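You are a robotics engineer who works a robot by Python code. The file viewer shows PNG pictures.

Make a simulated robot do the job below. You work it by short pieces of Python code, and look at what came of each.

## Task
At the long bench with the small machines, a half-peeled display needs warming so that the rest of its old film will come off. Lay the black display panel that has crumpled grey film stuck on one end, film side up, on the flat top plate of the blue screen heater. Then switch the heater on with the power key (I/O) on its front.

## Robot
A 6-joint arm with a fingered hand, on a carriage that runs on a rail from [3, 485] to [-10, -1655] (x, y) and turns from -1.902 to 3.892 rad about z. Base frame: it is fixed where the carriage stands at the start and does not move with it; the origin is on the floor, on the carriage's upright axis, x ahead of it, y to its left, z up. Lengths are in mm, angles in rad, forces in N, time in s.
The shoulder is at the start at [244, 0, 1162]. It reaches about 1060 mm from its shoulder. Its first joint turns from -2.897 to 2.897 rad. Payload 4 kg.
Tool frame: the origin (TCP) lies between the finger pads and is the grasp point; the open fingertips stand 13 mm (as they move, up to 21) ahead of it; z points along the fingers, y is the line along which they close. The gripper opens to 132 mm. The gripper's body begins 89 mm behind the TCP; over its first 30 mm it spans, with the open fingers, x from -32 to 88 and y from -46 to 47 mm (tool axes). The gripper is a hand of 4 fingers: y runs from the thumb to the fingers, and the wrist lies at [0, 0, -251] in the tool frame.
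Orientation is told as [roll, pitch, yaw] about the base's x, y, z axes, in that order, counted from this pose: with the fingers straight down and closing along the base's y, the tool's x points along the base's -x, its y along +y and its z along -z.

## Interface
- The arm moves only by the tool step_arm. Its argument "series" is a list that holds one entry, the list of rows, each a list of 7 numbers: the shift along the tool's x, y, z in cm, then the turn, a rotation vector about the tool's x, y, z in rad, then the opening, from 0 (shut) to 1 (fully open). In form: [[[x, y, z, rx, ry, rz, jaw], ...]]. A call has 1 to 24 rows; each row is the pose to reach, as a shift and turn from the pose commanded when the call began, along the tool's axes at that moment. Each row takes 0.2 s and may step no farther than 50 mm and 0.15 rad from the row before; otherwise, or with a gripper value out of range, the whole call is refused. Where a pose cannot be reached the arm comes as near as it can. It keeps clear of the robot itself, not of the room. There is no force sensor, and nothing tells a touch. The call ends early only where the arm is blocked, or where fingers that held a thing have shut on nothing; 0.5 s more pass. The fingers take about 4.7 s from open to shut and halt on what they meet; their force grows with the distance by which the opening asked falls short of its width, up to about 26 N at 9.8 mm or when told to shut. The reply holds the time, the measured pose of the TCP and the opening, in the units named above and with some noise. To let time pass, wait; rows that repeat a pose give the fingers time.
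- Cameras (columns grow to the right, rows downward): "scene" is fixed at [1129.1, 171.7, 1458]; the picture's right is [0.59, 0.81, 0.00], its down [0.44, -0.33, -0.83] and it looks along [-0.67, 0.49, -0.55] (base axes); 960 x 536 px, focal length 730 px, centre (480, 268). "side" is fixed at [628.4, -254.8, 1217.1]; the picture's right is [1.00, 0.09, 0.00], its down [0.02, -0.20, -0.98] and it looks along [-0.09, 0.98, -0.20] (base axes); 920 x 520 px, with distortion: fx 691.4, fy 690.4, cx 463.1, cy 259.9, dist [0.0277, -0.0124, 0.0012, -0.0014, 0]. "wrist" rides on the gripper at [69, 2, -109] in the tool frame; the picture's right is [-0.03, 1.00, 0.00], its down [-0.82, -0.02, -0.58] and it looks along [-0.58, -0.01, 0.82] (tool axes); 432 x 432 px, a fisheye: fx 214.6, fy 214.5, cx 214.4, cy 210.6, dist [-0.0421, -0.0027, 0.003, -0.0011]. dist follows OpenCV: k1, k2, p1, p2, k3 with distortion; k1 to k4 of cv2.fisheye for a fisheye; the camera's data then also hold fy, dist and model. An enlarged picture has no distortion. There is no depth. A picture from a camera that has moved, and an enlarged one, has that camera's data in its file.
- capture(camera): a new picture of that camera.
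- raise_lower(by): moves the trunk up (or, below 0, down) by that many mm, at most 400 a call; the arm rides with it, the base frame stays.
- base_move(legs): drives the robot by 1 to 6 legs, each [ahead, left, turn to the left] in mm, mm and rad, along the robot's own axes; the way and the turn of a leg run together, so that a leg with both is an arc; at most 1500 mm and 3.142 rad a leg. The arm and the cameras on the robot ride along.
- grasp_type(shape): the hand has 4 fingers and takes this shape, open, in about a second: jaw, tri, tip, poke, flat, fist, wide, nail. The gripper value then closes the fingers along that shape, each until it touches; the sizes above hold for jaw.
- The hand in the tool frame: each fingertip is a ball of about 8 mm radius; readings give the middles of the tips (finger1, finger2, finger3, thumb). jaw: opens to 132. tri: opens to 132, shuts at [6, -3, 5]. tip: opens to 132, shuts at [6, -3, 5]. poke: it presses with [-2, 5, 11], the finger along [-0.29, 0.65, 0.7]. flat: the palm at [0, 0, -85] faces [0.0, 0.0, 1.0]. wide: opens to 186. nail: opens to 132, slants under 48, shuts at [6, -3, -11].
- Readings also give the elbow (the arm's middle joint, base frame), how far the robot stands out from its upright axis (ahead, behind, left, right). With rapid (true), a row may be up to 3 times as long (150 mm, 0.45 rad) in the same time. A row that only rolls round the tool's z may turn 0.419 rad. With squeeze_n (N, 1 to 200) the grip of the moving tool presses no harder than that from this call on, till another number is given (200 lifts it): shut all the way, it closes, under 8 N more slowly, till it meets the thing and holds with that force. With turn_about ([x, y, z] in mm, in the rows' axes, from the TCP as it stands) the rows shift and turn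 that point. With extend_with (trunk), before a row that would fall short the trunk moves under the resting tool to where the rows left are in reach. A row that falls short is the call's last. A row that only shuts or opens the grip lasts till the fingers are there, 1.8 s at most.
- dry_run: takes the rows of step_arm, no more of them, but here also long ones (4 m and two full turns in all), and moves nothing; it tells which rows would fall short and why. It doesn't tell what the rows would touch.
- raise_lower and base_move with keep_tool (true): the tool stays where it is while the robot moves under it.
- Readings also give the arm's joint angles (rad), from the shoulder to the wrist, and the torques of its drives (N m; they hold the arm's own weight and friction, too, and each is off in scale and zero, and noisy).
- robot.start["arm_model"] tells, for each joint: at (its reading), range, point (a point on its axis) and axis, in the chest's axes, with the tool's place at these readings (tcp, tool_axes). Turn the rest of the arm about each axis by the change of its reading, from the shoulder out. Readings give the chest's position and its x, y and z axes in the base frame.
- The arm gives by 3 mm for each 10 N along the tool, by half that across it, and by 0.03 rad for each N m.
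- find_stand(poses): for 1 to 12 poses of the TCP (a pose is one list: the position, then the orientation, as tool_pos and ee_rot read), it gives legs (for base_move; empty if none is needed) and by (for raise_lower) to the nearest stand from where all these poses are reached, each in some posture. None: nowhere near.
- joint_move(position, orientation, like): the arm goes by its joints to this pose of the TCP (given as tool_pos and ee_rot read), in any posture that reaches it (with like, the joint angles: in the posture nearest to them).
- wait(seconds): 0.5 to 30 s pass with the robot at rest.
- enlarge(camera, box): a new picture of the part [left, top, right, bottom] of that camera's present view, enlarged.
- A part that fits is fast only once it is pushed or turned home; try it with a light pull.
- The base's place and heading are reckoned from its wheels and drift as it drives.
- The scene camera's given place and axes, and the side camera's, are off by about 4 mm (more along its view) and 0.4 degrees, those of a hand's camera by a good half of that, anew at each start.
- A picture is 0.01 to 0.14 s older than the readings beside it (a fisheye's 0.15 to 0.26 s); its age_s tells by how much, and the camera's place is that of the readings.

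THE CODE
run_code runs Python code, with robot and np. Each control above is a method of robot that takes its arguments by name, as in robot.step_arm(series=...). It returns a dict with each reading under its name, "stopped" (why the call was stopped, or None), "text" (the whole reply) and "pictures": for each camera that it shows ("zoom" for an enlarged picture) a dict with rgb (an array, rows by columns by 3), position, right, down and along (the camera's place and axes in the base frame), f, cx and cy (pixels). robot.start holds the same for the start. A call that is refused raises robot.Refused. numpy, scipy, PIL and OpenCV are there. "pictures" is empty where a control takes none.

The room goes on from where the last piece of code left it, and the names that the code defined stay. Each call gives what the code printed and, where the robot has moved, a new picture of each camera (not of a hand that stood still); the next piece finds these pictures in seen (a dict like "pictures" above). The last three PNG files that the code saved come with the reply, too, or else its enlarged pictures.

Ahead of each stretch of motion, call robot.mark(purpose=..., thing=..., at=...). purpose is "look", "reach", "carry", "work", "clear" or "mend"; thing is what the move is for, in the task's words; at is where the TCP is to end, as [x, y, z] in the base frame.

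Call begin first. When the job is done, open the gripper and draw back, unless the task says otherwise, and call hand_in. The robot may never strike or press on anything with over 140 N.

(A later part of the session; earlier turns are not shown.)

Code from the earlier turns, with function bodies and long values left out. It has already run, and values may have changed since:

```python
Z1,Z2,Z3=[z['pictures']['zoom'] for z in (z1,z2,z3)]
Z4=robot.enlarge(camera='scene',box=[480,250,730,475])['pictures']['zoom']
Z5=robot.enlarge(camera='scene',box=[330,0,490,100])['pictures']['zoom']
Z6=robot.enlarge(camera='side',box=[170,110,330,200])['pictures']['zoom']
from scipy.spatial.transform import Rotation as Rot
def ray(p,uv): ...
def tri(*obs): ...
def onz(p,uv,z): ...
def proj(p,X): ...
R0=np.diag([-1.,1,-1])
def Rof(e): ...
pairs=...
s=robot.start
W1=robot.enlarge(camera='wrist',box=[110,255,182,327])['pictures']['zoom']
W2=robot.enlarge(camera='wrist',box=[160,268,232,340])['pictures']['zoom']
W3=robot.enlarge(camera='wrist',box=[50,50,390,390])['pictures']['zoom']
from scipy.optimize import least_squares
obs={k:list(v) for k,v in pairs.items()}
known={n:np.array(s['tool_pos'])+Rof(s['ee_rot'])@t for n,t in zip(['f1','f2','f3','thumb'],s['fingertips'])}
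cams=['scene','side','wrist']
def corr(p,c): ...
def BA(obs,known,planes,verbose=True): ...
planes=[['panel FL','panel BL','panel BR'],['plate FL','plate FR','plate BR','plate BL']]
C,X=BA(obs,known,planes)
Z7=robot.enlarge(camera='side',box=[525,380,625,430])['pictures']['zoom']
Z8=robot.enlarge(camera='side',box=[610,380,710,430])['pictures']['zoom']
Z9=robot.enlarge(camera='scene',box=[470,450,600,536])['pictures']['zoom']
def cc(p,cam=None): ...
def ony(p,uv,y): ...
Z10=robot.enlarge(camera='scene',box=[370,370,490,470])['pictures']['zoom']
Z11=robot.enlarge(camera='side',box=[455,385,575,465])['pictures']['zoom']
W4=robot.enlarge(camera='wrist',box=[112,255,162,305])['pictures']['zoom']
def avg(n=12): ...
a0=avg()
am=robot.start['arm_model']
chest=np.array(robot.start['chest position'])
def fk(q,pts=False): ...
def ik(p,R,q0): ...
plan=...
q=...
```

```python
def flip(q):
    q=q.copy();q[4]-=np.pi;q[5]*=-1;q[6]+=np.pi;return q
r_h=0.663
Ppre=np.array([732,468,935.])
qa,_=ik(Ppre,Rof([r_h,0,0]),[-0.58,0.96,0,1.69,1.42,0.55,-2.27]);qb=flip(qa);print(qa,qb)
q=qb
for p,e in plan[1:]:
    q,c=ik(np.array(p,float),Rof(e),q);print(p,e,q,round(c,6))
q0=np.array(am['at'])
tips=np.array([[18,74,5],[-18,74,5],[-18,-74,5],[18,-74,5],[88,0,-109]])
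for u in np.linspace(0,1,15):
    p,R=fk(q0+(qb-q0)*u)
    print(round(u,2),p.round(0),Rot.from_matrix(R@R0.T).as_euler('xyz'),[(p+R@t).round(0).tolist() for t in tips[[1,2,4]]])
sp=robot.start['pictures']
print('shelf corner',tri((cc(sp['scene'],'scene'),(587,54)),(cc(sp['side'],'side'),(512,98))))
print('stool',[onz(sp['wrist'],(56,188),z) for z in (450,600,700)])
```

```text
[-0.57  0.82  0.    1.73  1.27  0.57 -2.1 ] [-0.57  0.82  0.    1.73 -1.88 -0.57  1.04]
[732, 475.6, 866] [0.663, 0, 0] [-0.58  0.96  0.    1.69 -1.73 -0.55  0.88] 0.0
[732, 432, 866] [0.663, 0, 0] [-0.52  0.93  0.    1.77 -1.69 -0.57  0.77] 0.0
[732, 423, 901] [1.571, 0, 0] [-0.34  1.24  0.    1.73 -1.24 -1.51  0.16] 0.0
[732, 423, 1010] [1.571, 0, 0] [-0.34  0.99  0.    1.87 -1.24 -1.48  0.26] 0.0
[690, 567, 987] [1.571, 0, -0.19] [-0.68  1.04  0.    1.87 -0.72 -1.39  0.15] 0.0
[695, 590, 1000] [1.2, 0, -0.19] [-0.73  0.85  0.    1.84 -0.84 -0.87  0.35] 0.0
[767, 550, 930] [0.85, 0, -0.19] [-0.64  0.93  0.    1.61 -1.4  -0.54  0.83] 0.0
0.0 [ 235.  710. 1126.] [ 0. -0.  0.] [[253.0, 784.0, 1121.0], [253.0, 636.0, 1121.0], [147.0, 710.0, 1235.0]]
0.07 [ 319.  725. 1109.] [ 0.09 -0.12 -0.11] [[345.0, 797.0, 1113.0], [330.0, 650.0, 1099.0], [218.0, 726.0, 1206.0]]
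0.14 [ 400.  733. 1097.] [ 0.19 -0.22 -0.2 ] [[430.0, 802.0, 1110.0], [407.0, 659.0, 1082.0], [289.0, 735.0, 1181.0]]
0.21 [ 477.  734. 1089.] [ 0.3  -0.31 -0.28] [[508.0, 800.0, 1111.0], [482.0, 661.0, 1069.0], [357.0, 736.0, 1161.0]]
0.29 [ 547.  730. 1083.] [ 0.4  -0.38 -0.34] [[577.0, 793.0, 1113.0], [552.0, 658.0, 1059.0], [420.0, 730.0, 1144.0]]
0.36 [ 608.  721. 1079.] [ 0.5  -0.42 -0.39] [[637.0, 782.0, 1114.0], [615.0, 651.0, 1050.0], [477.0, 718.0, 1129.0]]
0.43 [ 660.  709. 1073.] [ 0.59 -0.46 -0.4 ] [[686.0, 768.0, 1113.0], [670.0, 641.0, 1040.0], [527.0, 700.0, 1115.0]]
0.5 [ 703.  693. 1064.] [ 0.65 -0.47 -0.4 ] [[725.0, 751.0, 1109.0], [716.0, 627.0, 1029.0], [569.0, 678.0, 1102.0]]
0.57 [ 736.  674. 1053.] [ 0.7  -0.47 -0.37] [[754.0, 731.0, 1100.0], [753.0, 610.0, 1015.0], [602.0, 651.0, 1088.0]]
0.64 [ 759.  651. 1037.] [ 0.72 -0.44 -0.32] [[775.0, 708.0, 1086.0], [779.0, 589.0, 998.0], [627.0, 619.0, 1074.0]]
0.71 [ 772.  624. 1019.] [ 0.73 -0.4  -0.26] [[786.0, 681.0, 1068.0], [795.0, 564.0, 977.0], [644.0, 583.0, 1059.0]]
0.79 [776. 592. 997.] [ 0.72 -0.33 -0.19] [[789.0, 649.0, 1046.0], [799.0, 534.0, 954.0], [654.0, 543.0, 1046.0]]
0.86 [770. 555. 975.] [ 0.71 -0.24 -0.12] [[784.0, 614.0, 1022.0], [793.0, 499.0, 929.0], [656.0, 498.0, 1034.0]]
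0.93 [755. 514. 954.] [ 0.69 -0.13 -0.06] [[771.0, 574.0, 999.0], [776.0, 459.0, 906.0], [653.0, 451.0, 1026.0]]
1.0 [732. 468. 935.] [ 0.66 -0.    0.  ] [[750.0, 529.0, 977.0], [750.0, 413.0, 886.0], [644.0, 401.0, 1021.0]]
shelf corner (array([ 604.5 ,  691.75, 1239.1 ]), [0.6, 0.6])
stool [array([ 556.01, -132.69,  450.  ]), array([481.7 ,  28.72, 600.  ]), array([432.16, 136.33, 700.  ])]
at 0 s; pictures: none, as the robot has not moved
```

```python
for off in ([0,0,0],[0,0,-100],[0,0,-150],[0,0,-200],[0,-150,0],[0,-250,0],[0,-250,-130]):
    q=np.array([-0.58,0.96,0,1.69,1.42,0.55,-2.27]);print('off',off)
    for p,e in plan[1:]:
        q,c=ik(np.array(p,float)-off,Rof(e),q);print('   ',p,e,q,round(c,6))
```

```text
off [0, 0, 0]
    [732, 475.6, 866] [0.663, 0, 0] [-0.58  0.96  0.    1.69  1.42  0.55 -2.27] 0.0
    [732, 432, 866] [0.663, 0, 0] [-0.52  0.93  0.    1.77  1.45  0.57 -2.37] 0.0
    [732, 423, 901] [1.571, 0, 0] [-0.34  1.24  0.    1.73  1.91  1.51 -2.98] 0.0
    [732, 423, 1010] [1.571, 0, 0] [-0.34  0.99  0.    1.87  1.9   1.48 -2.88] 0.0
    [690, 567, 987] [1.571, 0, -0.19] [-0.68  1.04  0.    1.87  2.43  1.39 -2.99] 0.0
    [695, 590, 1000] [1.2, 0, -0.19] [-0.73  0.85  0.    1.84  2.3   0.87 -2.79] 0.0
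    [767, 550, 930] [0.85, 0, -0.19] [-0.64  0.93  0.    1.61  1.74  0.54 -2.31] 0.0
off [0, 0, -100]
    [732, 475.6, 866] [0.663, 0, 0] [-0.58  0.77  0.    1.72  1.18  0.59 -1.99] 0.0
    [732, 432, 866] [0.663, 0, 0] [-0.52  0.74  0.    1.8   1.21  0.61 -2.09] 0.0
    [732, 423, 901] [1.571, 0, 0] [-0.34  1.01  0.    1.87  1.9   1.48 -2.89] 0.0
    [732, 423, 1010] [1.571, 0, 0] [-0.34  0.78  0.    1.94  1.88  1.43 -2.74] 0.0
    [690, 567, 987] [1.571, 0, -0.19] [-0.68  0.82  0.    1.95  2.4   1.29 -2.89] 0.0
    [695, 590, 1000] [1.2, 0, -0.19] [-0.73  0.66  0.    1.86  2.17  0.76 -2.6 ] 0.0
    [767, 550, 930] [0.85, 0, -0.19] [-0.64  0.76  0.    1.62  1.47  0.53 -2.  ] 0.0
off [0, 0, -150]
    [732, 475.6, 866] [0.663, 0, 0] [-0.58  0.69  0.    1.71  1.07  0.63 -1.85] 0.0
    [732, 432, 866] [0.663, 0, 0] [-0.52  0.65  0.    1.79  1.1   0.65 -1.94] 0.0
    [732, 423, 901] [1.571, 0, 0] [-0.34  0.9   0.    1.91  1.89  1.46 -2.83] 0.0
    [732, 423, 1010] [1.571, 0, 0] [-0.34  0.68  0.    1.95  1.87  1.41 -2.65] 0.0
    [690, 567, 987] [1.571, 0, -0.19] [-0.68  0.72  0.    1.96  2.38  1.23 -2.83] 0.0
    [695, 590, 1000] [1.2, 0, -0.19] [-0.73  0.58  0.    1.84  2.08  0.71 -2.47] 0.0
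    [767, 550, 930] [0.85, 0, -0.19] [-0.64  0.69  0.    1.6   1.32  0.55 -1.82] 0.0
off [0, 0, -200]
    [732, 475.6, 866] [0.663, 0, 0] [-0.58  0.62  0.    1.69  0.96  0.68 -1.71] 0.0
    [732, 432, 866] [0.663, 0, 0] [-0.52  0.57  0.    1.77  0.99  0.7  -1.8 ] 0.0
    [732, 423, 901] [1.571, 0, 0] [-0.34  0.8   0.    1.94  1.88  1.44 -2.75] 0.0
    [732, 423, 1010] [1.571, 0, 0] [-0.34  0.59  0.    1.94  1.85  1.38 -2.55] 0.0
    [690, 567, 987] [1.571, 0, -0.19] [-0.68  0.62  0.    1.96  2.36  1.16 -2.76] 0.0
    [695, 590, 1000] [1.2, 0, -0.19] [-0.73  0.5   0.    1.81  1.96  0.66 -2.32] 0.0
    [767, 550, 930] [0.85, 0, -0.19] [-0.64  0.63  0.    1.57  1.18  0.58 -1.65] 0.0
off [0, -150, 0]
    [732, 475.6, 866] [0.663, 0, 0] [-0.77  1.11  0.    1.3   1.13  0.51 -1.76] 0.0
    [732, 432, 866] [0.663, 0, 0] [-0.72  1.05  0.    1.43  1.24  0.51 -1.93] 0.0
    [732, 423, 901] [1.571, 0, 0] [-0.58  1.29  0.    1.5   2.13  1.38 -2.85] 0.0
    [732, 423, 1010] [1.571, 0, 0] [-0.58  1.06  0.    1.64  2.11  1.34 -2.77] 0.0
    [690, 567, 987] [1.571, 0, -0.19] [-0.87  1.15  0.    1.5   2.57  1.15 -2.88] 0.0
    [695, 590, 1000] [1.2, 0, -0.19] [-0.9   1.01  0.    1.43  2.32  0.63 -2.61] 0.0
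    [767, 550, 930] [0.85, 0, -0.19] [-0.81  1.12  0.    1.17  1.37  0.43 -1.75] 0.0
off [0, -250, 0]
    [732, 475.6, 866] [0.663, 0, 0] [-0.86  1.29  0.    0.88  0.8   0.59 -1.3 ] 0.0
    [732, 432, 866] [0.663, 0, 0] [-0.82  1.2   0.    1.09  0.95  0.54 -1.51] 0.0
    [732, 423, 901] [1.571, 0, 0] [-0.71  1.37  0.    1.25  2.21  1.24 -2.73] 0.0
    [732, 423, 1010] [1.571, 0, 0] [-0.71  1.15  0.    1.4   2.19  1.2  -2.67] 0.0
    [690, 567, 987] [1.571, 0, -0.19] [-0.96  1.29  0.    1.14  2.61  0.92 -2.8 ] 0.0
    [695, 590, 1000] [1.2, 0, -0.19] [-0.98  1.19  0.    1.02  2.12  0.44 -2.32] 0.0
    [767, 550, 930] [0.85, 0, -0.19] [-0.9   1.37  0.    0.6   0.79  0.51 -1.05] 0.0
off [0, -250, -130]
    [732, 475.6, 866] [0.663, 0, 0] [-0.86  1.1   0.    0.92  0.67  0.7  -1.13] 0.0
    [732, 432, 866] [0.663, 0, 0] [-0.82  1.    0.    1.13  0.77  0.64 -1.29] 0.0
    [732, 423, 901] [1.571, 0, 0] [-0.71  1.11  0.    1.42  2.19  1.19 -2.66] 0.0
    [732, 423, 1010] [1.571, 0, 0] [-0.71  0.92  0.    1.48  2.14  1.11 -2.53] 0.0
    [690, 567, 987] [1.571, 0, -0.19] [-0.96  1.06  0.    1.24  2.55  0.82 -2.71] 0.0
    [695, 590, 1000] [1.2, 0, -0.19] [-0.98  1.01  0.    1.03  1.75  0.38 -1.91] 0.0
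    [767, 550, 930] [0.85, 0, -0.19] [-0.9   1.21  0.    0.61  0.63  0.63 -0.86] 0.0
at 0 s; pictures: none, as the robot has not moved
```

```python
from scipy.spatial.transform import Slerp
S={}
def show(r):
    for k in ('stopped','time','tool_pos','ee_rot','grip_width','fingertips','joint angles','joint torques','chest position'): print(k,r.get(k))
def rows_of(path):
    p0,Rc=S['p'],S['R']
    return [[*map(float,Rc.T@(np.array(p)-p0)/10),*map(float,Rot.from_matrix(Rc.T@R).as_rotvec()),float(j)] for p,R,j in path]
def go(path,**kw):
    r=robot.step_arm(series=[rows_of(path)],**kw)
    S['p'],S['R'],S['j']=np.array(path[-1][0],float),path[-1][1],path[-1][2];S['last']=r
    show(r);print('cmd',S['p'],'err',np.array(r['tool_pos'])-S['p'])
    if r['stopped']: print(r['text'])
    return r
def ease(n): 
    u=np.arange(1,n+1)/n;return u*u*(3-2*u)
def bez(P,us):
    from math import comb
    P=np.array(P,float);n=len(P)-1;t=np.linspace(0,1,400)
    B=sum(comb(n,i)*((t**i*(1-t)**(n-i))[:,None])*P[i] for i in range(n+1))
    L=np.r_[0,np.cumsum(np.linalg.norm(np.diff(B,axis=0),axis=1))];L/=L[-1]
    return np.array([[np.interp(u,L,B[:,k]) for k in range(3)] for u in us])
def slerp(Ra,Rb,u): return Ra@Rot.from_rotvec(Rot.from_matrix(Ra.T@Rb).as_rotvec()*u).as_matrix()
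Rh=Rof([r_h,0,-0.008]);UP=np.array([0,74,5.])
Pend=np.array([732,539.5,920])-Rh@UP
def approach(p0,R0_):
    us=ease(22);pts=bez([p0,[430,470,1005],[735,440,1010],[732,470,950],Pend],us)
    return [(p,slerp(R0_,Rh,min(1,u/0.85)),1.0) for p,u in zip(pts,us)]
ok=True
for p,R,j in approach(np.array([235.4,710,1015.]),R0):
    T=[p+R@t for t in tips]
    for t in T:
        d_b=np.linalg.norm([max(0,573-t[0]),max(0,441-t[1]),max(0,t[2]-900)])-8
        d_h=np.linalg.norm([max(0,580-t[0]),max(0,-((t[0]-769)*.189+(t[1]-560.6)*.982)),max(0,t[2]-986)])-8
        if min(d_b,d_h)<8: ok=False;print('close',p,t,d_b,d_h)
print('clear',ok)
if ok:
    robot.mark(purpose='reach',thing='black display panel with crumpled grey film',at=Pend.tolist())
    r=robot.raise_lower(by=-110);show(r)
    S['p']=np.array(r['tool_pos']);S['R']=Rof(np.array(r['ee_rot'])/2)
    path=approach(S['p'],S['R'])
    print(robot.dry_run(series=[rows_of(path)])['text'])
```

```text
clear True
stopped None
time 1.9
tool_pos [273.2, 710.4, 1016.5]
ee_rot [0.0, 0.0, 0.001]
grip_width 131.8
fingertips [[17.6, 73.7, 4.1], [-18.0, 73.7, 4.9], [-17.6, -73.9, 4.4], [17.2, -74.0, 5.5]]
joint angles [-1.602, 0.813, 0.0, 0.988, 0.0, 1.339, 0.031]
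joint torques [2.34, -28.54, 1.84, -11.33, 0.29, -0.02, 0.57]
chest position [295.8, -1.0, 1053.0]
would fall short: row 2, 3, 4, 5, 6, 7, 8, 9, 10, 11, 12, 13, 14, 15, 16, 17, 18, 19, 20, 21, 22 (row 2: the arm would meet the robot's body; short by 13.0 mm and 0.017 rad; another posture of the arm reaches the last pose; with extend_with the robot looks for a place from which the rows are in reach)
fingertips at the last pose, as now bent (base frame): [[714.0, 540.0, 919.0], [750.0, 539.0, 919.0], [749.0, 423.0, 828.0], [713.0, 423.0, 828.0]]
at 2 s; pictures: scene, wrist, side
```

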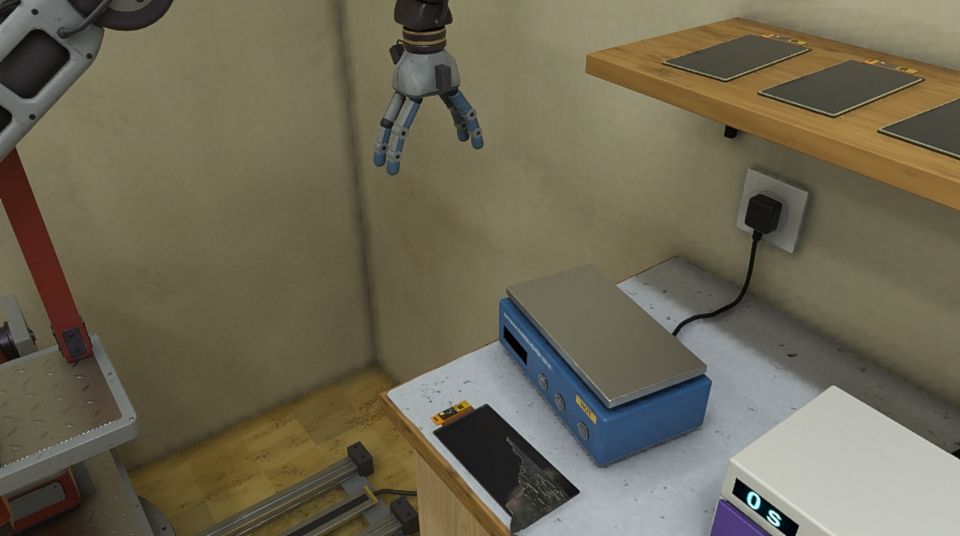

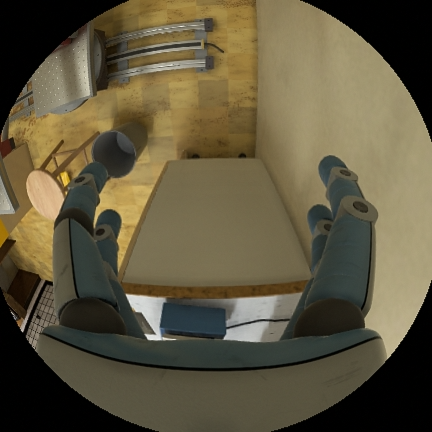

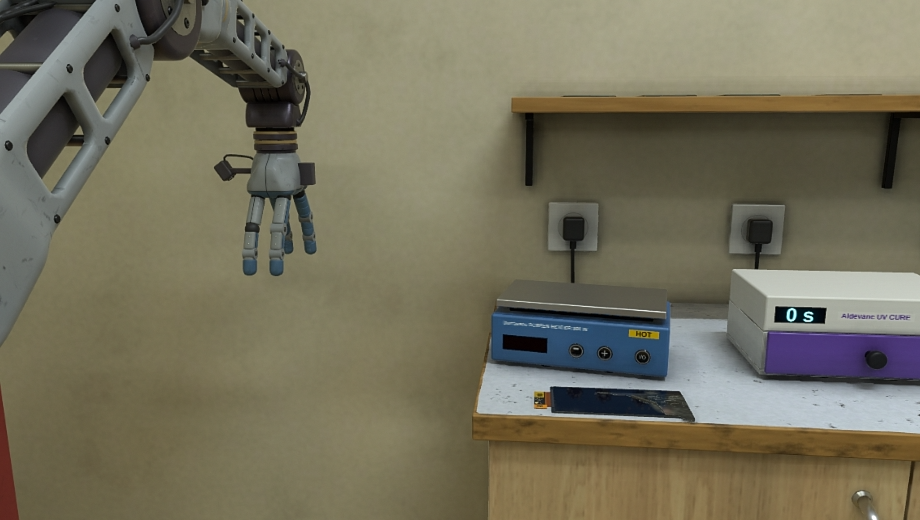

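```python
print(r['text'])
chest=np.array(r['chest position'])
for d in ([30,0,0],[-30,0,0],[0,30,0],[0,-30,0],[0,0,30],[0,0,-30],[200,0,0],[0,-200,0],[10,0,0],[0,-10,0],[0,0,100]):
    t=robot.dry_run(series=[rows_of([(S['p']+d,S['R'],1)])])['text'];print(d,t.split('\n')[0])
print(np.array(rows_of(path))[:4])
robot.enlarge(camera='wrist',box=[0,0,200,200])
robot.enlarge(camera='scene',box=[0,0,400,536])
```

```text
time: 1.9
tool_pos: [273.2, 710.4, 1016.5]
ee_rot: [0.0, 0.0, 0.001]
grip_width: 131.8
shape: jaw
fingertips: [[17.6, 73.7, 4.1], [-18.0, 73.7, 4.9], [-17.6, -73.9, 4.4], [17.2, -74.0, 5.5]]
joint angles: [-1.602, 0.813, 0.0, 0.988, 0.0, 1.339, 0.031]
joint torques: [2.34, -28.54, 1.84, -11.33, 0.29, -0.02, 0.57]
elbow: [284.9, 338.4, 1314.5]
trunk travel left (down, up): [-368.0, 260.0]
robot x, y, heading: [3.6, 2.4, -0.002]
stands out: [395.0, 300.0, 794.0, 1885.0]
chest position: [295.8, -1.0, 1053.0]
chest axes: [[1.0, 0.0, 0.0], [0.0, 1.0, 0.0], [0.0, 0.0, 1.0]]
the hand was carried 37.0 mm aside
[30, 0, 0] every row is in reach
[-30, 0, 0] would fall short: row 1 (row 1: the arm would meet the robot's body; short by 28.0 mm and 0.0 rad; the last pose is in reach with the trunk moved by 50.0 mm; with extend_with the robot looks for a place from which the rows are in reach)
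[0, 30, 0] every row is in reach
[0, -30, 0] would fall short: row 1 (row 1: the arm would meet the robot's body; short by 29.0 mm and 0.0 rad; the last pose is in reach with the trunk moved by 100.0 mm; with extend_with the robot looks for a place from which the rows are in reach)
[0, 0, 30] would fall short: row 1 (row 1: the arm would meet the robot's body; short by 19.0 mm and 0.0 rad; the last pose is in reach with the trunk moved by 50.0 mm; with extend_with the robot looks for a place from which the rows are in reach)
[0, 0, -30] every row is in reach
[200, 0, 0] every row is in reach
[0, -200, 0] would fall short: row 1 (row 1: the arm would meet the robot's body; short by 199.0 mm and 0.0 rad; the last pose is in reach with the trunk moved by 250.0 mm; with extend_with the robot looks for a place from which the rows are in reach)
[10, 0, 0] every row is in reach
[0, -10, 0] would fall short: row 1 (row 1: the arm would meet the robot's body; short by 9.0 mm and 0.0 rad; the last pose is in reach with the trunk moved by 50.0 mm; with extend_with the robot looks for a place from which the rows are in reach)
[0, 0, 100] would fall short: row 1 (row 1: the arm would meet the robot's body; short by 89.0 mm and 0.0 rad; another posture of the arm reaches the last pose; with extend_with the robot looks for a place from which the rows are in reach)
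[[-0.2  -0.3   0.01 -0.   -0.    0.    1.  ]
 [-0.79 -1.17  0.06 -0.02 -0.    0.    1.  ]
 [-1.76 -2.52  0.12 -0.04 -0.    0.    1.  ]
 [-3.13 -4.26  0.2  -0.07 -0.    0.    1.  ]]
at 2 s; pictures: scene, wrist, side, 045_zoom.png, 046_zoom.png
```

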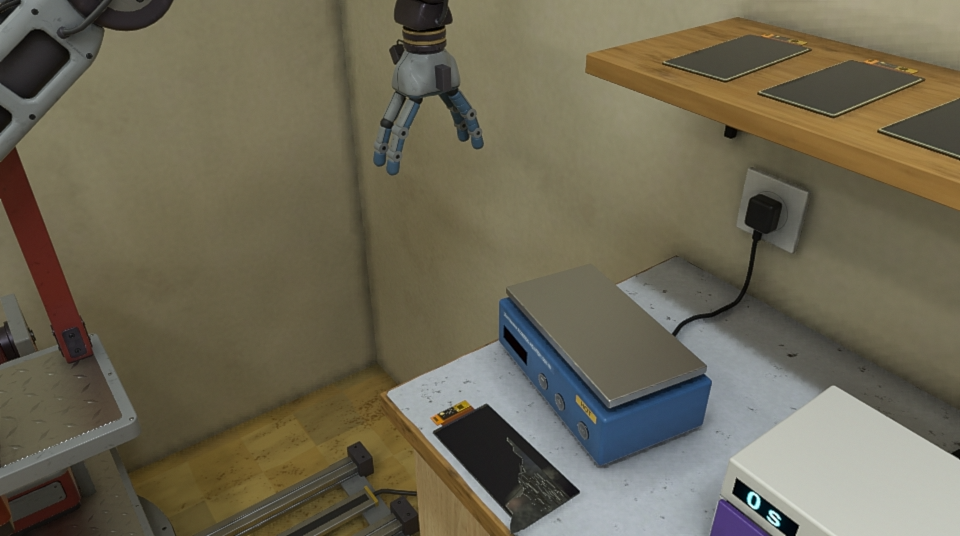

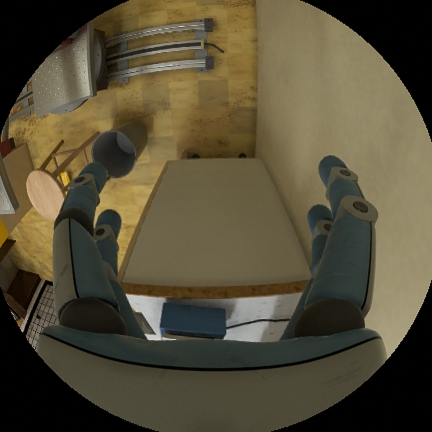

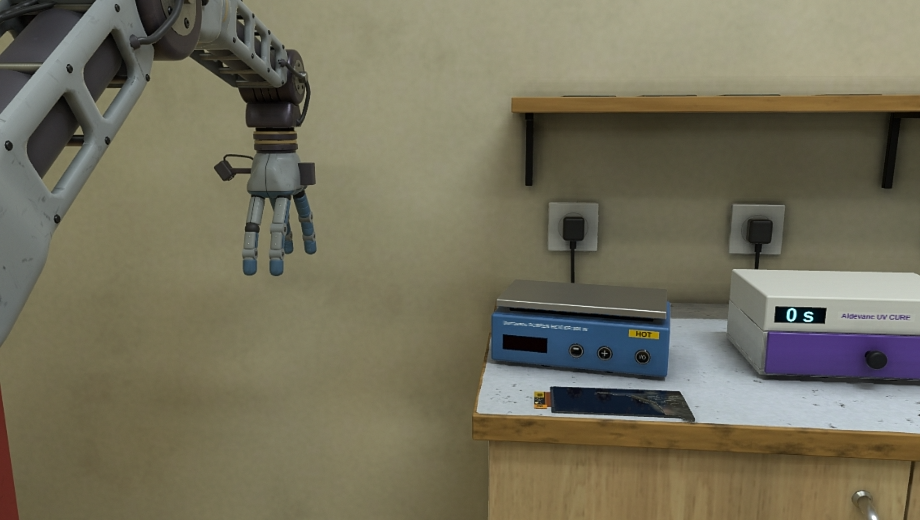

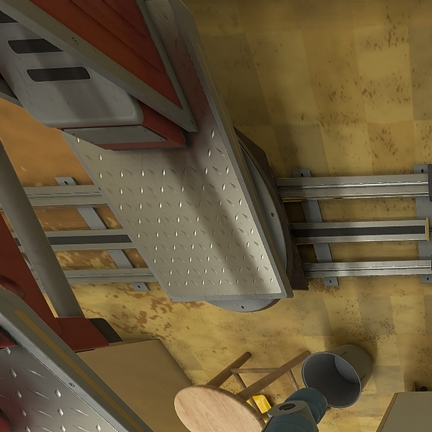

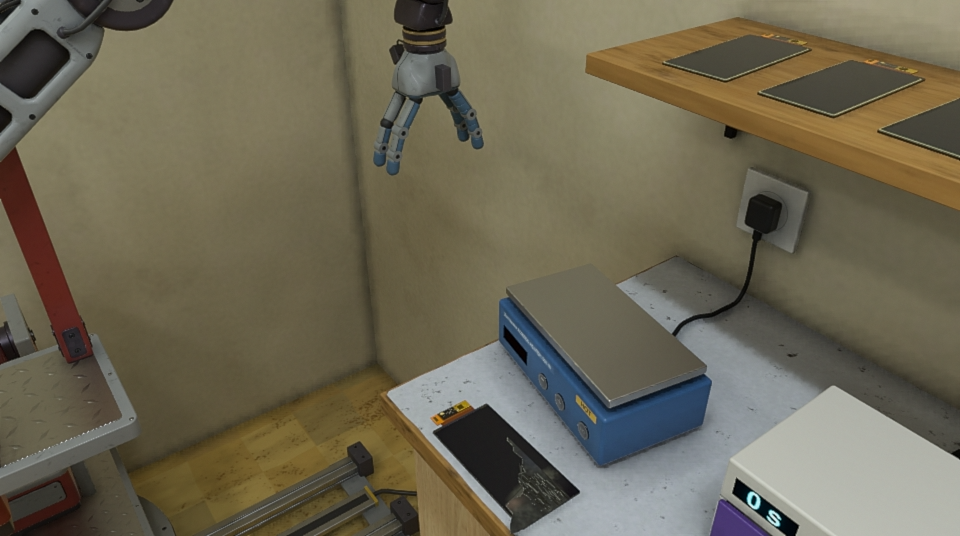

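```python
def approach(p0,R0_,c1,c2):
    us=ease(22);pts=bez([p0,c1,c2,[735,450,1000],[732,470,945],Pend],us)
    return [(p,slerp(R0_,Rh,np.clip((u-.15)/0.7,0,1)),1.0) for p,u in zip(pts,us)]
def clear(path):
    q=np.array(S.get('last',r)['joint angles']);m=[1e9]*3;qs=[]
    for p,R,j in path:
        for t in [p+R@t for t in tips]:
            m[0]=min(m[0],np.linalg.norm([max(0,573-t[0]),max(0,441-t[1]),max(0,t[2]-900)])-8)
            m[1]=min(m[1],np.linalg.norm([max(0,580-t[0]),max(0,-((t[0]-769)*.189+(t[1]-560.6)*.982)),max(0,t[2]-986)])-8)
        for zz in (-150,-200,-251):
            t=p+R@[0,0,zz];m[2]=min(m[2],np.linalg.norm([max(0,604-t[0]),max(0,692-t[1]),max(0,t[2]-1239,1219-t[2])]))
        q,c=ik(p,R,q);qs.append(q)
    return np.round(m),np.array(qs)
for c1,c2 in (([400,660,1010],[480,480,1005]),([420,690,1010],[480,500,1005]),([440,710,1005],[490,520,1005]),([480,710,1005],[490,530,1005])):
    path=approach(S['p'],S['R'],c1,c2);m,qs=clear(path)
    print(c1,c2,m,robot.dry_run(series=[rows_of(path)])['text'].split('\n')[0]);print(qs[:10,:2].T)
rest=[(np.array(p,float),Rof(e),1) for p,e in plan[1:]]
print(robot.dry_run(series=[rows_of(path[1::2]+rest)])['text'])
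print(clear(path[1::2]+rest)[1][-8:])
```

```text
[400, 660, 1010] [480, 480, 1005] [ 10.  16. 214.] would fall short: row 4, 5, 6, 7, 8, 9, 10, 11, 12, 13, 14, 15, 16, 17, 18, 19, 20, 21, 22 (row 4: the arm would meet the robot's body; short by 24.0 mm and 0.0 rad; another posture of the arm reaches the last pose; with extend_with the robot looks for a place from which the rows are in reach)
[[-1.6  -1.59 -1.56 -1.54 -1.51 -1.47 -1.42 -1.36 -1.29 -1.22]
 [ 0.81  0.8   0.77  0.74  0.7   0.64  0.57  0.5   0.44  0.4 ]]
[420, 690, 1010] [480, 500, 1005] [ 10.  16. 197.] would fall short: row 5, 6, 7, 8, 9, 10, 11, 12, 13, 14, 15, 16, 17, 18, 19, 20, 21, 22 (row 5: the arm would meet the robot's body; short by 14.0 mm and 0.0 rad; another posture of the arm reaches the last pose; with extend_with the robot looks for a place from which the rows are in reach)
[[-1.6  -1.58 -1.56 -1.53 -1.5  -1.46 -1.41 -1.35 -1.29 -1.21]
 [ 0.81  0.81  0.79  0.77  0.74  0.68  0.61  0.54  0.48  0.43]]
[440, 710, 1005] [490, 520, 1005] [ 10.  16. 182.] would fall short: row 6, 7, 8, 9, 10, 11, 12, 13, 14, 15, 16, 17, 18, 19, 20, 21, 22 (row 6: the arm would meet the robot's body; short by 16.0 mm and 0.017 rad; another posture of the arm reaches the last pose; with extend_with the robot looks for a place from which the rows are in reach)
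[[-1.6  -1.58 -1.56 -1.53 -1.5  -1.45 -1.41 -1.35 -1.29 -1.21]
 [ 0.82  0.81  0.81  0.79  0.77  0.72  0.65  0.58  0.52  0.47]]
[480, 710, 1005] [490, 530, 1005] [ 10.  16. 171.] would fall short: row 7, 8, 9, 10, 11, 12, 13, 14, 15, 16, 17, 18, 19, 20, 21, 22 (row 7: the arm would meet the robot's body; short by 36.0 mm and 0.052 rad; another posture of the arm reaches the last pose; with extend_with the robot looks for a place from which the rows are in reach)
[[-1.6  -1.58 -1.56 -1.53 -1.49 -1.45 -1.4  -1.35 -1.28 -1.21]
 [ 0.82  0.81  0.81  0.8   0.79  0.74  0.68  0.61  0.55  0.49]]
would fall short: row 3, 4, 5, 6, 7, 8, 9, 10, 11, 12, 13, 14, 15, 16, 17, 18 (row 3: the arm would meet the robot's body; short by 6.0 mm and 0.0 rad; another posture of the arm reaches the last pose; with extend_with the robot looks for a place from which the rows are in reach)
fingertips at the last pose, as now bent (base frame): [[759.0, 605.0, 981.0], [795.0, 598.0, 981.0], [776.0, 502.0, 870.0], [741.0, 509.0, 870.0]]
[[-0.64  0.67  0.    1.86  1.28  0.54 -2.04]
 [-0.64  0.69  0.    1.87  1.31  0.54 -2.09]
 [-0.57  0.65  0.    1.95  1.34  0.56 -2.19]
 [-0.38  0.95  0.    2.03  1.94  1.51 -2.99]
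 [-0.38  0.7   0.    2.09  1.93  1.45 -2.82]
 [-0.75  0.76  0.    2.08  2.49  1.32 -2.96]
 [-0.79  0.59  0.    1.98  2.29  0.76 -2.69]
 [-0.7   0.68  0.    1.77  1.62  0.49 -2.12]]
at 2 s; pictures: scene, wrist, side
```

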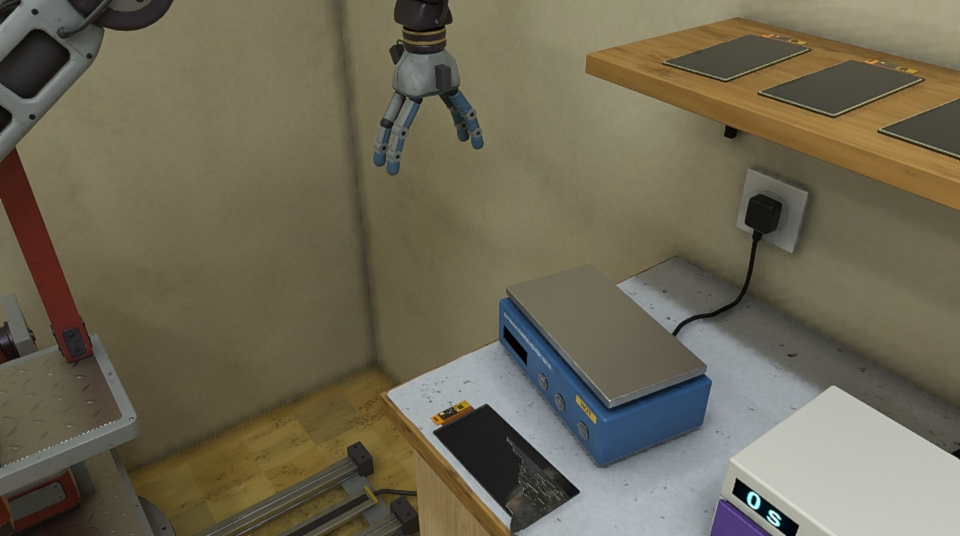

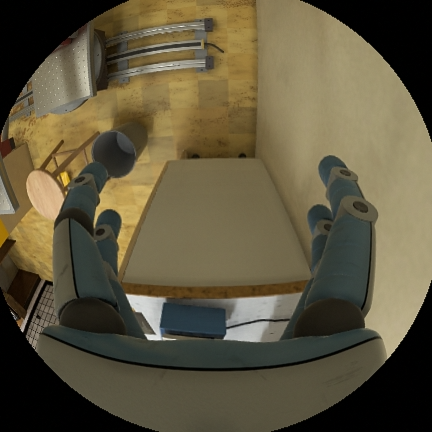

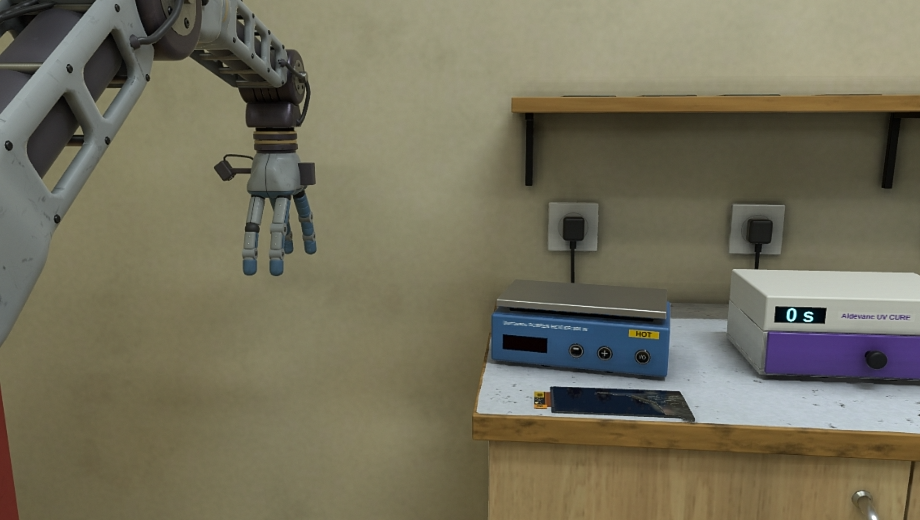

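```python
qn=np.array(r['joint angles'])
def jpath(qs): return [fk(np.array(q))+(1,) for q in qs]
for q1 in (-1.5,-1.4,-1.3,-1.2,-1.1,-1.0,-0.9,-0.7):
    qs=[[q1,0.85,0,0.99,0,1.3,0.03]]+[[q1,q2,0,1.2,0,1.3,0.03] for q2 in np.arange(0.8,0.25,-0.05)]
    t=robot.dry_run(series=[rows_of(jpath([[(q1-1.6)/2,0.85,0,0.99,0,1.3,0.03]]+qs))])['text'].split('\n')[0];print(q1,t[:40])
for dy in (150,200,250):
    off=np.array([0,dy,0.]);q=np.array([-0.8,1,0,1.2,0.9,0.6,-1.5]);print(dy)
    for p,e in plan[1:]:
        q,c=ik(np.array(p,float)+off,Rof(e),q);print('   ',p,e,q,round(c,6))
w0=sp['wrist'];w1=seen['wrist']
print('stool',tri((w0,(57,188)),(w1,(46,194))),'bin',tri((w0,(125,153)),(w1,(114,154))))
print('floor pts',[onz(w0,uv,0).round() for uv in [(108,133),(73,140),(140,140)]])
robot.enlarge(camera='wrist',box=[0,90,150,260])
```

```text
-1.5 would fall short: row 5, 6, 7, 8, 9, 10,
-1.4 would fall short: row 5, 6, 7, 8, 9, 10,
-1.3 would fall short: row 6, 7, 8, 9, 10, 11
-1.2 would fall short: row 9, 10, 11, 12, 13 
-1.1 would fall short: row 11, 12, 13 (row 11
-1.0 every row is in reach
-0.9 every row is in reach
-0.7 every row is in reach
150
    [732, 475.6, 866] [0.663, 0, 0] [-0.82  0.86  0.    1.49  1.04  0.5  -1.61] 0.0
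    [732, 432, 866] [0.663, 0, 0] [-0.78  0.8   0.    1.62  1.15  0.5  -1.77] 0.0
    [732, 423, 901] [1.571, 0, 0] [-0.64  1.01  0.    1.79  2.18  1.37 -2.87] 0.0
    [732, 423, 1010] [1.571, 0, 0] [-0.64  0.79  0.    1.86  2.15  1.29 -2.74] 0.0
    [690, 567, 987] [1.571, 0, -0.19] [-0.94  0.89  0.    1.7   2.63  1.08 -2.89] 0.0
    [695, 590, 1000] [1.2, 0, -0.19] [-0.96  0.78  0.    1.57  2.3   0.53 -2.54] 0.0
    [767, 550, 930] [0.85, 0, -0.19] [-0.87  0.88  0.    1.35  1.24  0.4  -1.57] 0.0
200
    [732, 475.6, 866] [0.663, 0, 0] [-0.87  0.93  0.    1.33  0.91  0.52 -1.42] 0.0
    [732, 432, 866] [0.663, 0, 0] [-0.83  0.87  0.    1.47  1.03  0.51 -1.59] 0.0
    [732, 423, 901] [1.571, 0, 0] [-0.71  1.05  0.    1.68  2.24  1.31 -2.82] 0.0
    [732, 423, 1010] [1.571, 0, 0] [-0.71  0.83  0.    1.75  2.2   1.22 -2.7 ] 0.0
    [690, 567, 987] [1.571, 0, -0.19] [-0.98  0.96  0.    1.55  2.66  0.99 -2.86] 0.0
    [695, 590, 1000] [1.2, 0, -0.19] [-1.01  0.86  0.    1.4   2.24  0.45 -2.44] 0.0
    [767, 550, 930] [0.85, 0, -0.19] [-0.91  0.97  0.    1.15  1.02  0.41 -1.3 ] 0.0
250
    [732, 475.6, 866] [0.663, 0, 0] [-0.92  1.03  0.    1.13  0.77  0.57 -1.22] 0.0
    [732, 432, 866] [0.663, 0, 0] [-0.88  0.95  0.    1.3   0.89  0.53 -1.4 ] 0.0
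    [732, 423, 901] [1.571, 0, 0] [-0.77  1.09  0.    1.56  2.28  1.24 -2.77] 0.0
    [732, 423, 1010] [1.571, 0, 0] [-0.77  0.89  0.    1.63  2.24  1.15 -2.66] 0.0
    [690, 567, 987] [1.571, 0, -0.19] [-1.03  1.03  0.    1.37  2.67  0.88 -2.83] 0.0
    [695, 590, 1000] [1.2, 0, -0.19] [-1.04  0.96  0.    1.19  2.1   0.36 -2.25] 0.0
    [767, 550, 930] [0.85, 0, -0.19] [-0.96  1.09  0.    0.9   0.77  0.46 -1.  ] 0.0
stool (array([ 627.3 , -263.03,  320.02]), [5.8, 5.8]) bin (array([458.92, 289.18, 345.3 ]), [0.6, 0.6])
floor pts [array([420.,  28.,   0.]), array([ 416., -277.,    0.]), array([498., 244.,   0.])]
at 2 s; pictures: scene, wrist, side, 062_zoom.png
```

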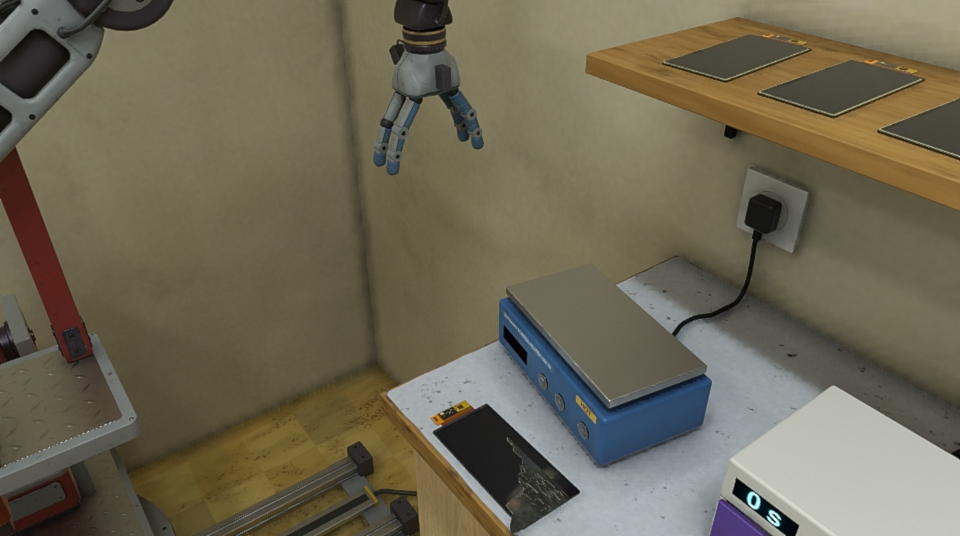

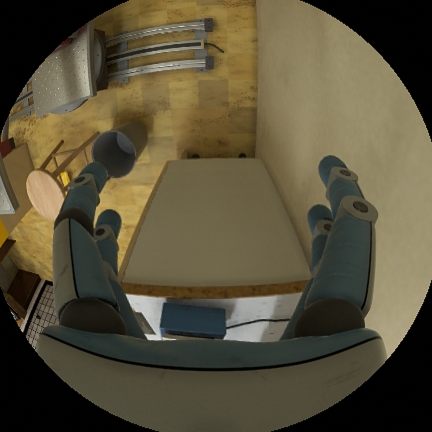

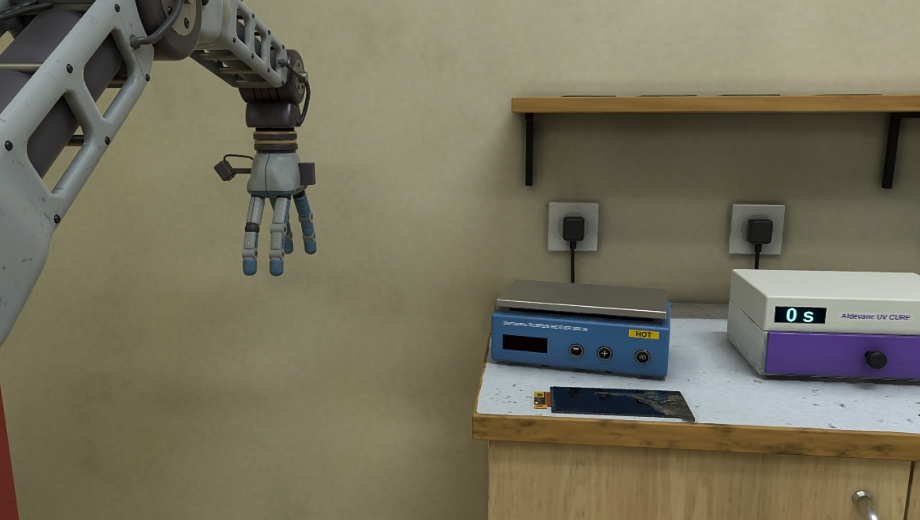

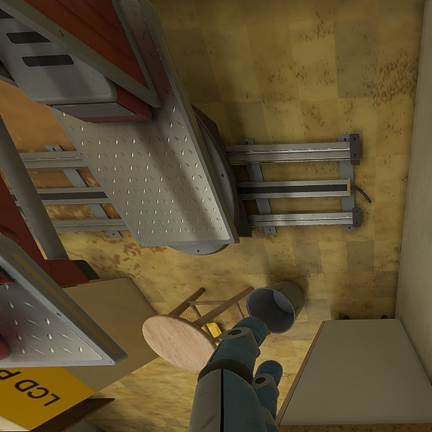

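```python
W5=robot.enlarge(camera='wrist',box=[50,50,390,390])['pictures']['zoom']
for z in (0,450,800): print(z,'cardboard',onz(W3,(92,168),z).round(),'sign',onz(W3,(77,210),z).round(),onz(W3,(42,248),z).round(),onz(W3,(2,220),z).round())
def approach(p0,R0_):
    us=ease(20);pts=bez([p0,[450,500,1010],[735,450,1005],[732,470,945],Pend],us)
    return [(p,slerp(R0_,Rh,np.clip((u-.2)/0.65,0,1)),1.0) for p,u in zip(pts,us)]
off=np.array([0,200,0.])
path=approach(S['p']-off,S['R']);print(clear(path)[0])
sh=lambda P:[(p+off,R,j) for p,R,j in P]
print(robot.dry_run(series=[rows_of(sh(path))])['text'])
print(robot.dry_run(series=[rows_of(sh(path[1::2]+rest))])['text'])
print(clear(sh(path))[1])
```

```text
0 cardboard [ 348. -686.    0.] sign [  888. -1313.     0.] [ 1722. -2710.     0.] [ 1036. -2625.     0.]
450 cardboard [ 282. -177.  450.] sign [ 625. -575.  450.] [ 1155. -1463.   450.] [  719. -1409.   450.]
800 cardboard [231. 220. 800.] sign [421.  -1. 800.] [ 715. -493.  800.] [ 473. -463.  800.]
[ 10.  16. 270.]
every row is in reach
fingertips at the last pose, as now bent (base frame): [[714.0, 740.0, 919.0], [750.0, 739.0, 919.0], [749.0, 623.0, 828.0], [713.0, 623.0, 828.0]]
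every row is in reach
fingertips at the last pose, as now bent (base frame): [[759.0, 805.0, 981.0], [795.0, 798.0, 981.0], [776.0, 702.0, 870.0], [741.0, 709.0, 870.0]]
[[-1.6   0.82  0.    0.99  0.    1.34  0.03]
 [-1.58  0.81  0.    0.99  0.    1.34  0.01]
 [-1.56  0.81  0.    1.    0.    1.33 -0.01]
 [-1.53  0.81  0.    1.01  0.    1.33 -0.05]
 [-1.49  0.8   0.    1.02  0.    1.32 -0.08]
 [-1.44  0.79  0.    1.04  0.    1.29 -0.13]
 [-1.39  0.75  0.    1.13  0.02  1.18 -0.19]
 [-1.33  0.71  0.    1.21  0.04  1.07 -0.26]
 [-1.27  0.69  0.    1.27  0.08  0.96 -0.34]
 [-1.2   0.67  0.    1.33  0.14  0.86 -0.45]
 [-1.13  0.67  0.    1.36  0.23  0.77 -0.57]
 [-1.06  0.68  0.    1.39  0.34  0.7  -0.72]
 [-1.    0.7   0.    1.4   0.47  0.64 -0.88]
 [-0.95  0.73  0.    1.4   0.62  0.6  -1.06]
 [-0.9   0.77  0.    1.39  0.77  0.57 -1.24]
 [-0.88  0.82  0.    1.35  0.8   0.57 -1.29]
 [-0.88  0.87  0.    1.33  0.83  0.56 -1.32]
 [-0.88  0.9   0.    1.33  0.86  0.54 -1.35]
 [-0.88  0.91  0.    1.32  0.87  0.53 -1.37]
 [-0.88  0.92  0.    1.32  0.88  0.53 -1.38]]
at 2 s; pictures: scene, wrist, side, 064_zoom.png
```

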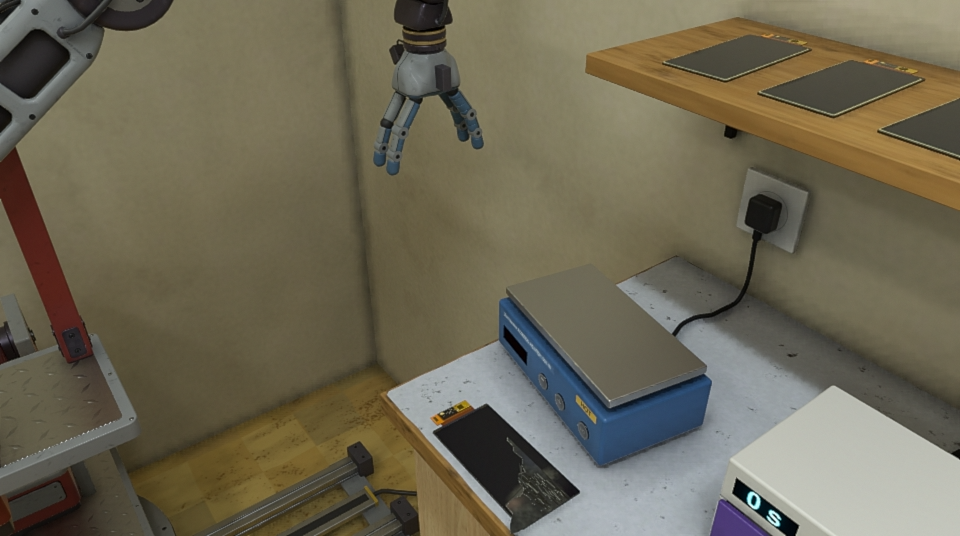

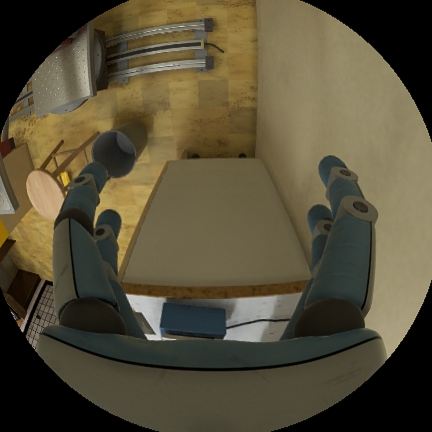

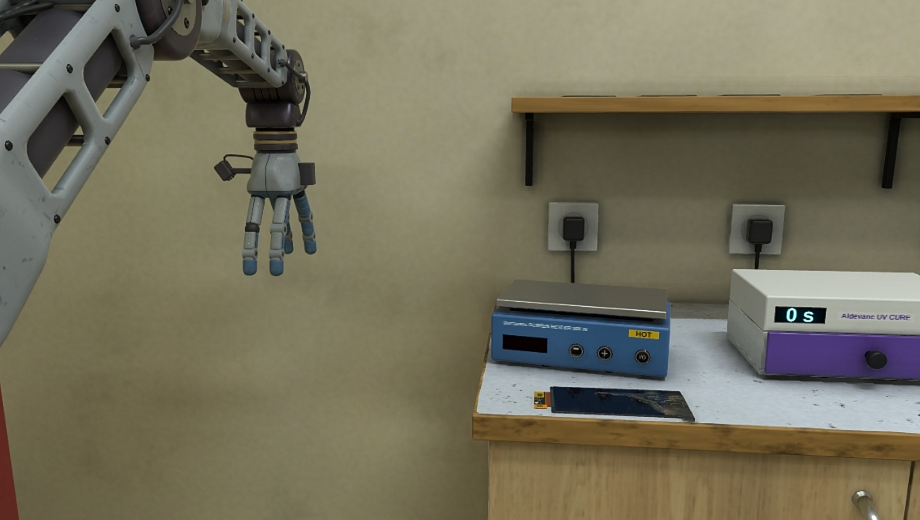

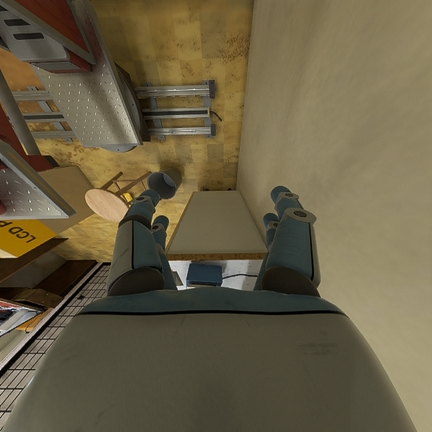

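```python
robot.mark(purpose='reach',thing='black display panel with crumpled grey film',at=Pend.tolist())
r=robot.base_move(legs=[[0,-200,0]]);print(r['text']);S['last']=r
chest=np.array(r['chest position'])
def zoom_at(cam,X,w=160,h=90):
    u,v=proj(cc(sp[cam],cam),X);H,Wd=sp[cam]['rgb'].shape[:2]
    l=int(np.clip(u-w/2,0,Wd-w));t=int(np.clip(v-h/2,0,H-h))
    p=robot.enlarge(camera=cam,box=[l,t,l+w,t+h])['pictures']['zoom'];p['cam']=cam;return p
from PIL import Image,ImageDraw
OFF=np.zeros(3)   # true (camera) place = reading + OFF
def tipsW(r): return [np.array(r['tool_pos'])+OFF+Rof(r['ee_rot'])@t for t in r['fingertips']]
def overlay(p,name,balls=(),lines=()):
    im=Image.fromarray(np.array(p['rgb'],np.uint8));d=ImageDraw.Draw(im);q=cc(p)
    for X in balls:
        u,v=proj(q,X);rr=8*p['f']/((X-q['position'])@q['along']);d.ellipse([u-rr,v-rr,u+rr,v+rr],outline=(255,0,0));d.point([u,v],fill=(255,255,0))
    for L in lines: d.line([tuple(proj(q,X)) for X in L],fill=(0,255,0))
    im.save(name)
A1=zoom_at('scene',np.array(r['tool_pos'])+[0,0,15]);A2=zoom_at('side',np.array(r['tool_pos'])+[0,0,15])
overlay(A1,'a1.png',tipsW(r));overlay(A2,'a2.png',tipsW(r))
for X_ in tipsW(r): print(X_,proj(cc(A1),X_),proj(cc(A2),X_))
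```

```text
time: 3.6
tool_pos: [271.9, 514.1, 1015.2]
ee_rot: [0.0, 0.0, 0.002]
grip_width: 131.8
shape: jaw
fingertips: [[17.6, 73.7, 4.1], [-18.0, 73.7, 4.9], [-17.6, -73.9, 4.4], [17.2, -74.0, 5.5]]
joint angles: [-1.602, 0.815, 0.0, 0.99, 0.0, 1.337, 0.031]
joint torques: [1.45, -28.75, 1.9, -11.48, 0.3, 0.06, 0.63]
elbow: [285.3, 138.8, 1316.6]
trunk travel left (down, up): [-368.0, 260.0]
robot x, y, heading: [-3.6, -198.1, 0.002]
stands out: [395.0, 300.0, 914.0, 1688.0]
chest position: [294.8, -196.9, 1053.5]
chest axes: [[1.0, 0.0013, 0.0], [-0.0013, 1.0, 0.0], [0.0, 0.0, 1.0]]
[ 254.15  587.76 1011.1 ] [745.73 234.35] [530.77 269.34]
[ 289.75  587.84 1010.3 ] [818.99 289.87] [684.89 275.89]
[ 289.65  440.24 1010.8 ] [216.51 469.92] [387.6  454.18]
[ 254.85  440.07 1009.7 ] [154.85 414.86] [209.73 455.63]
at 4 s; pictures: scene, wrist, side, a1.png, a2.png
```

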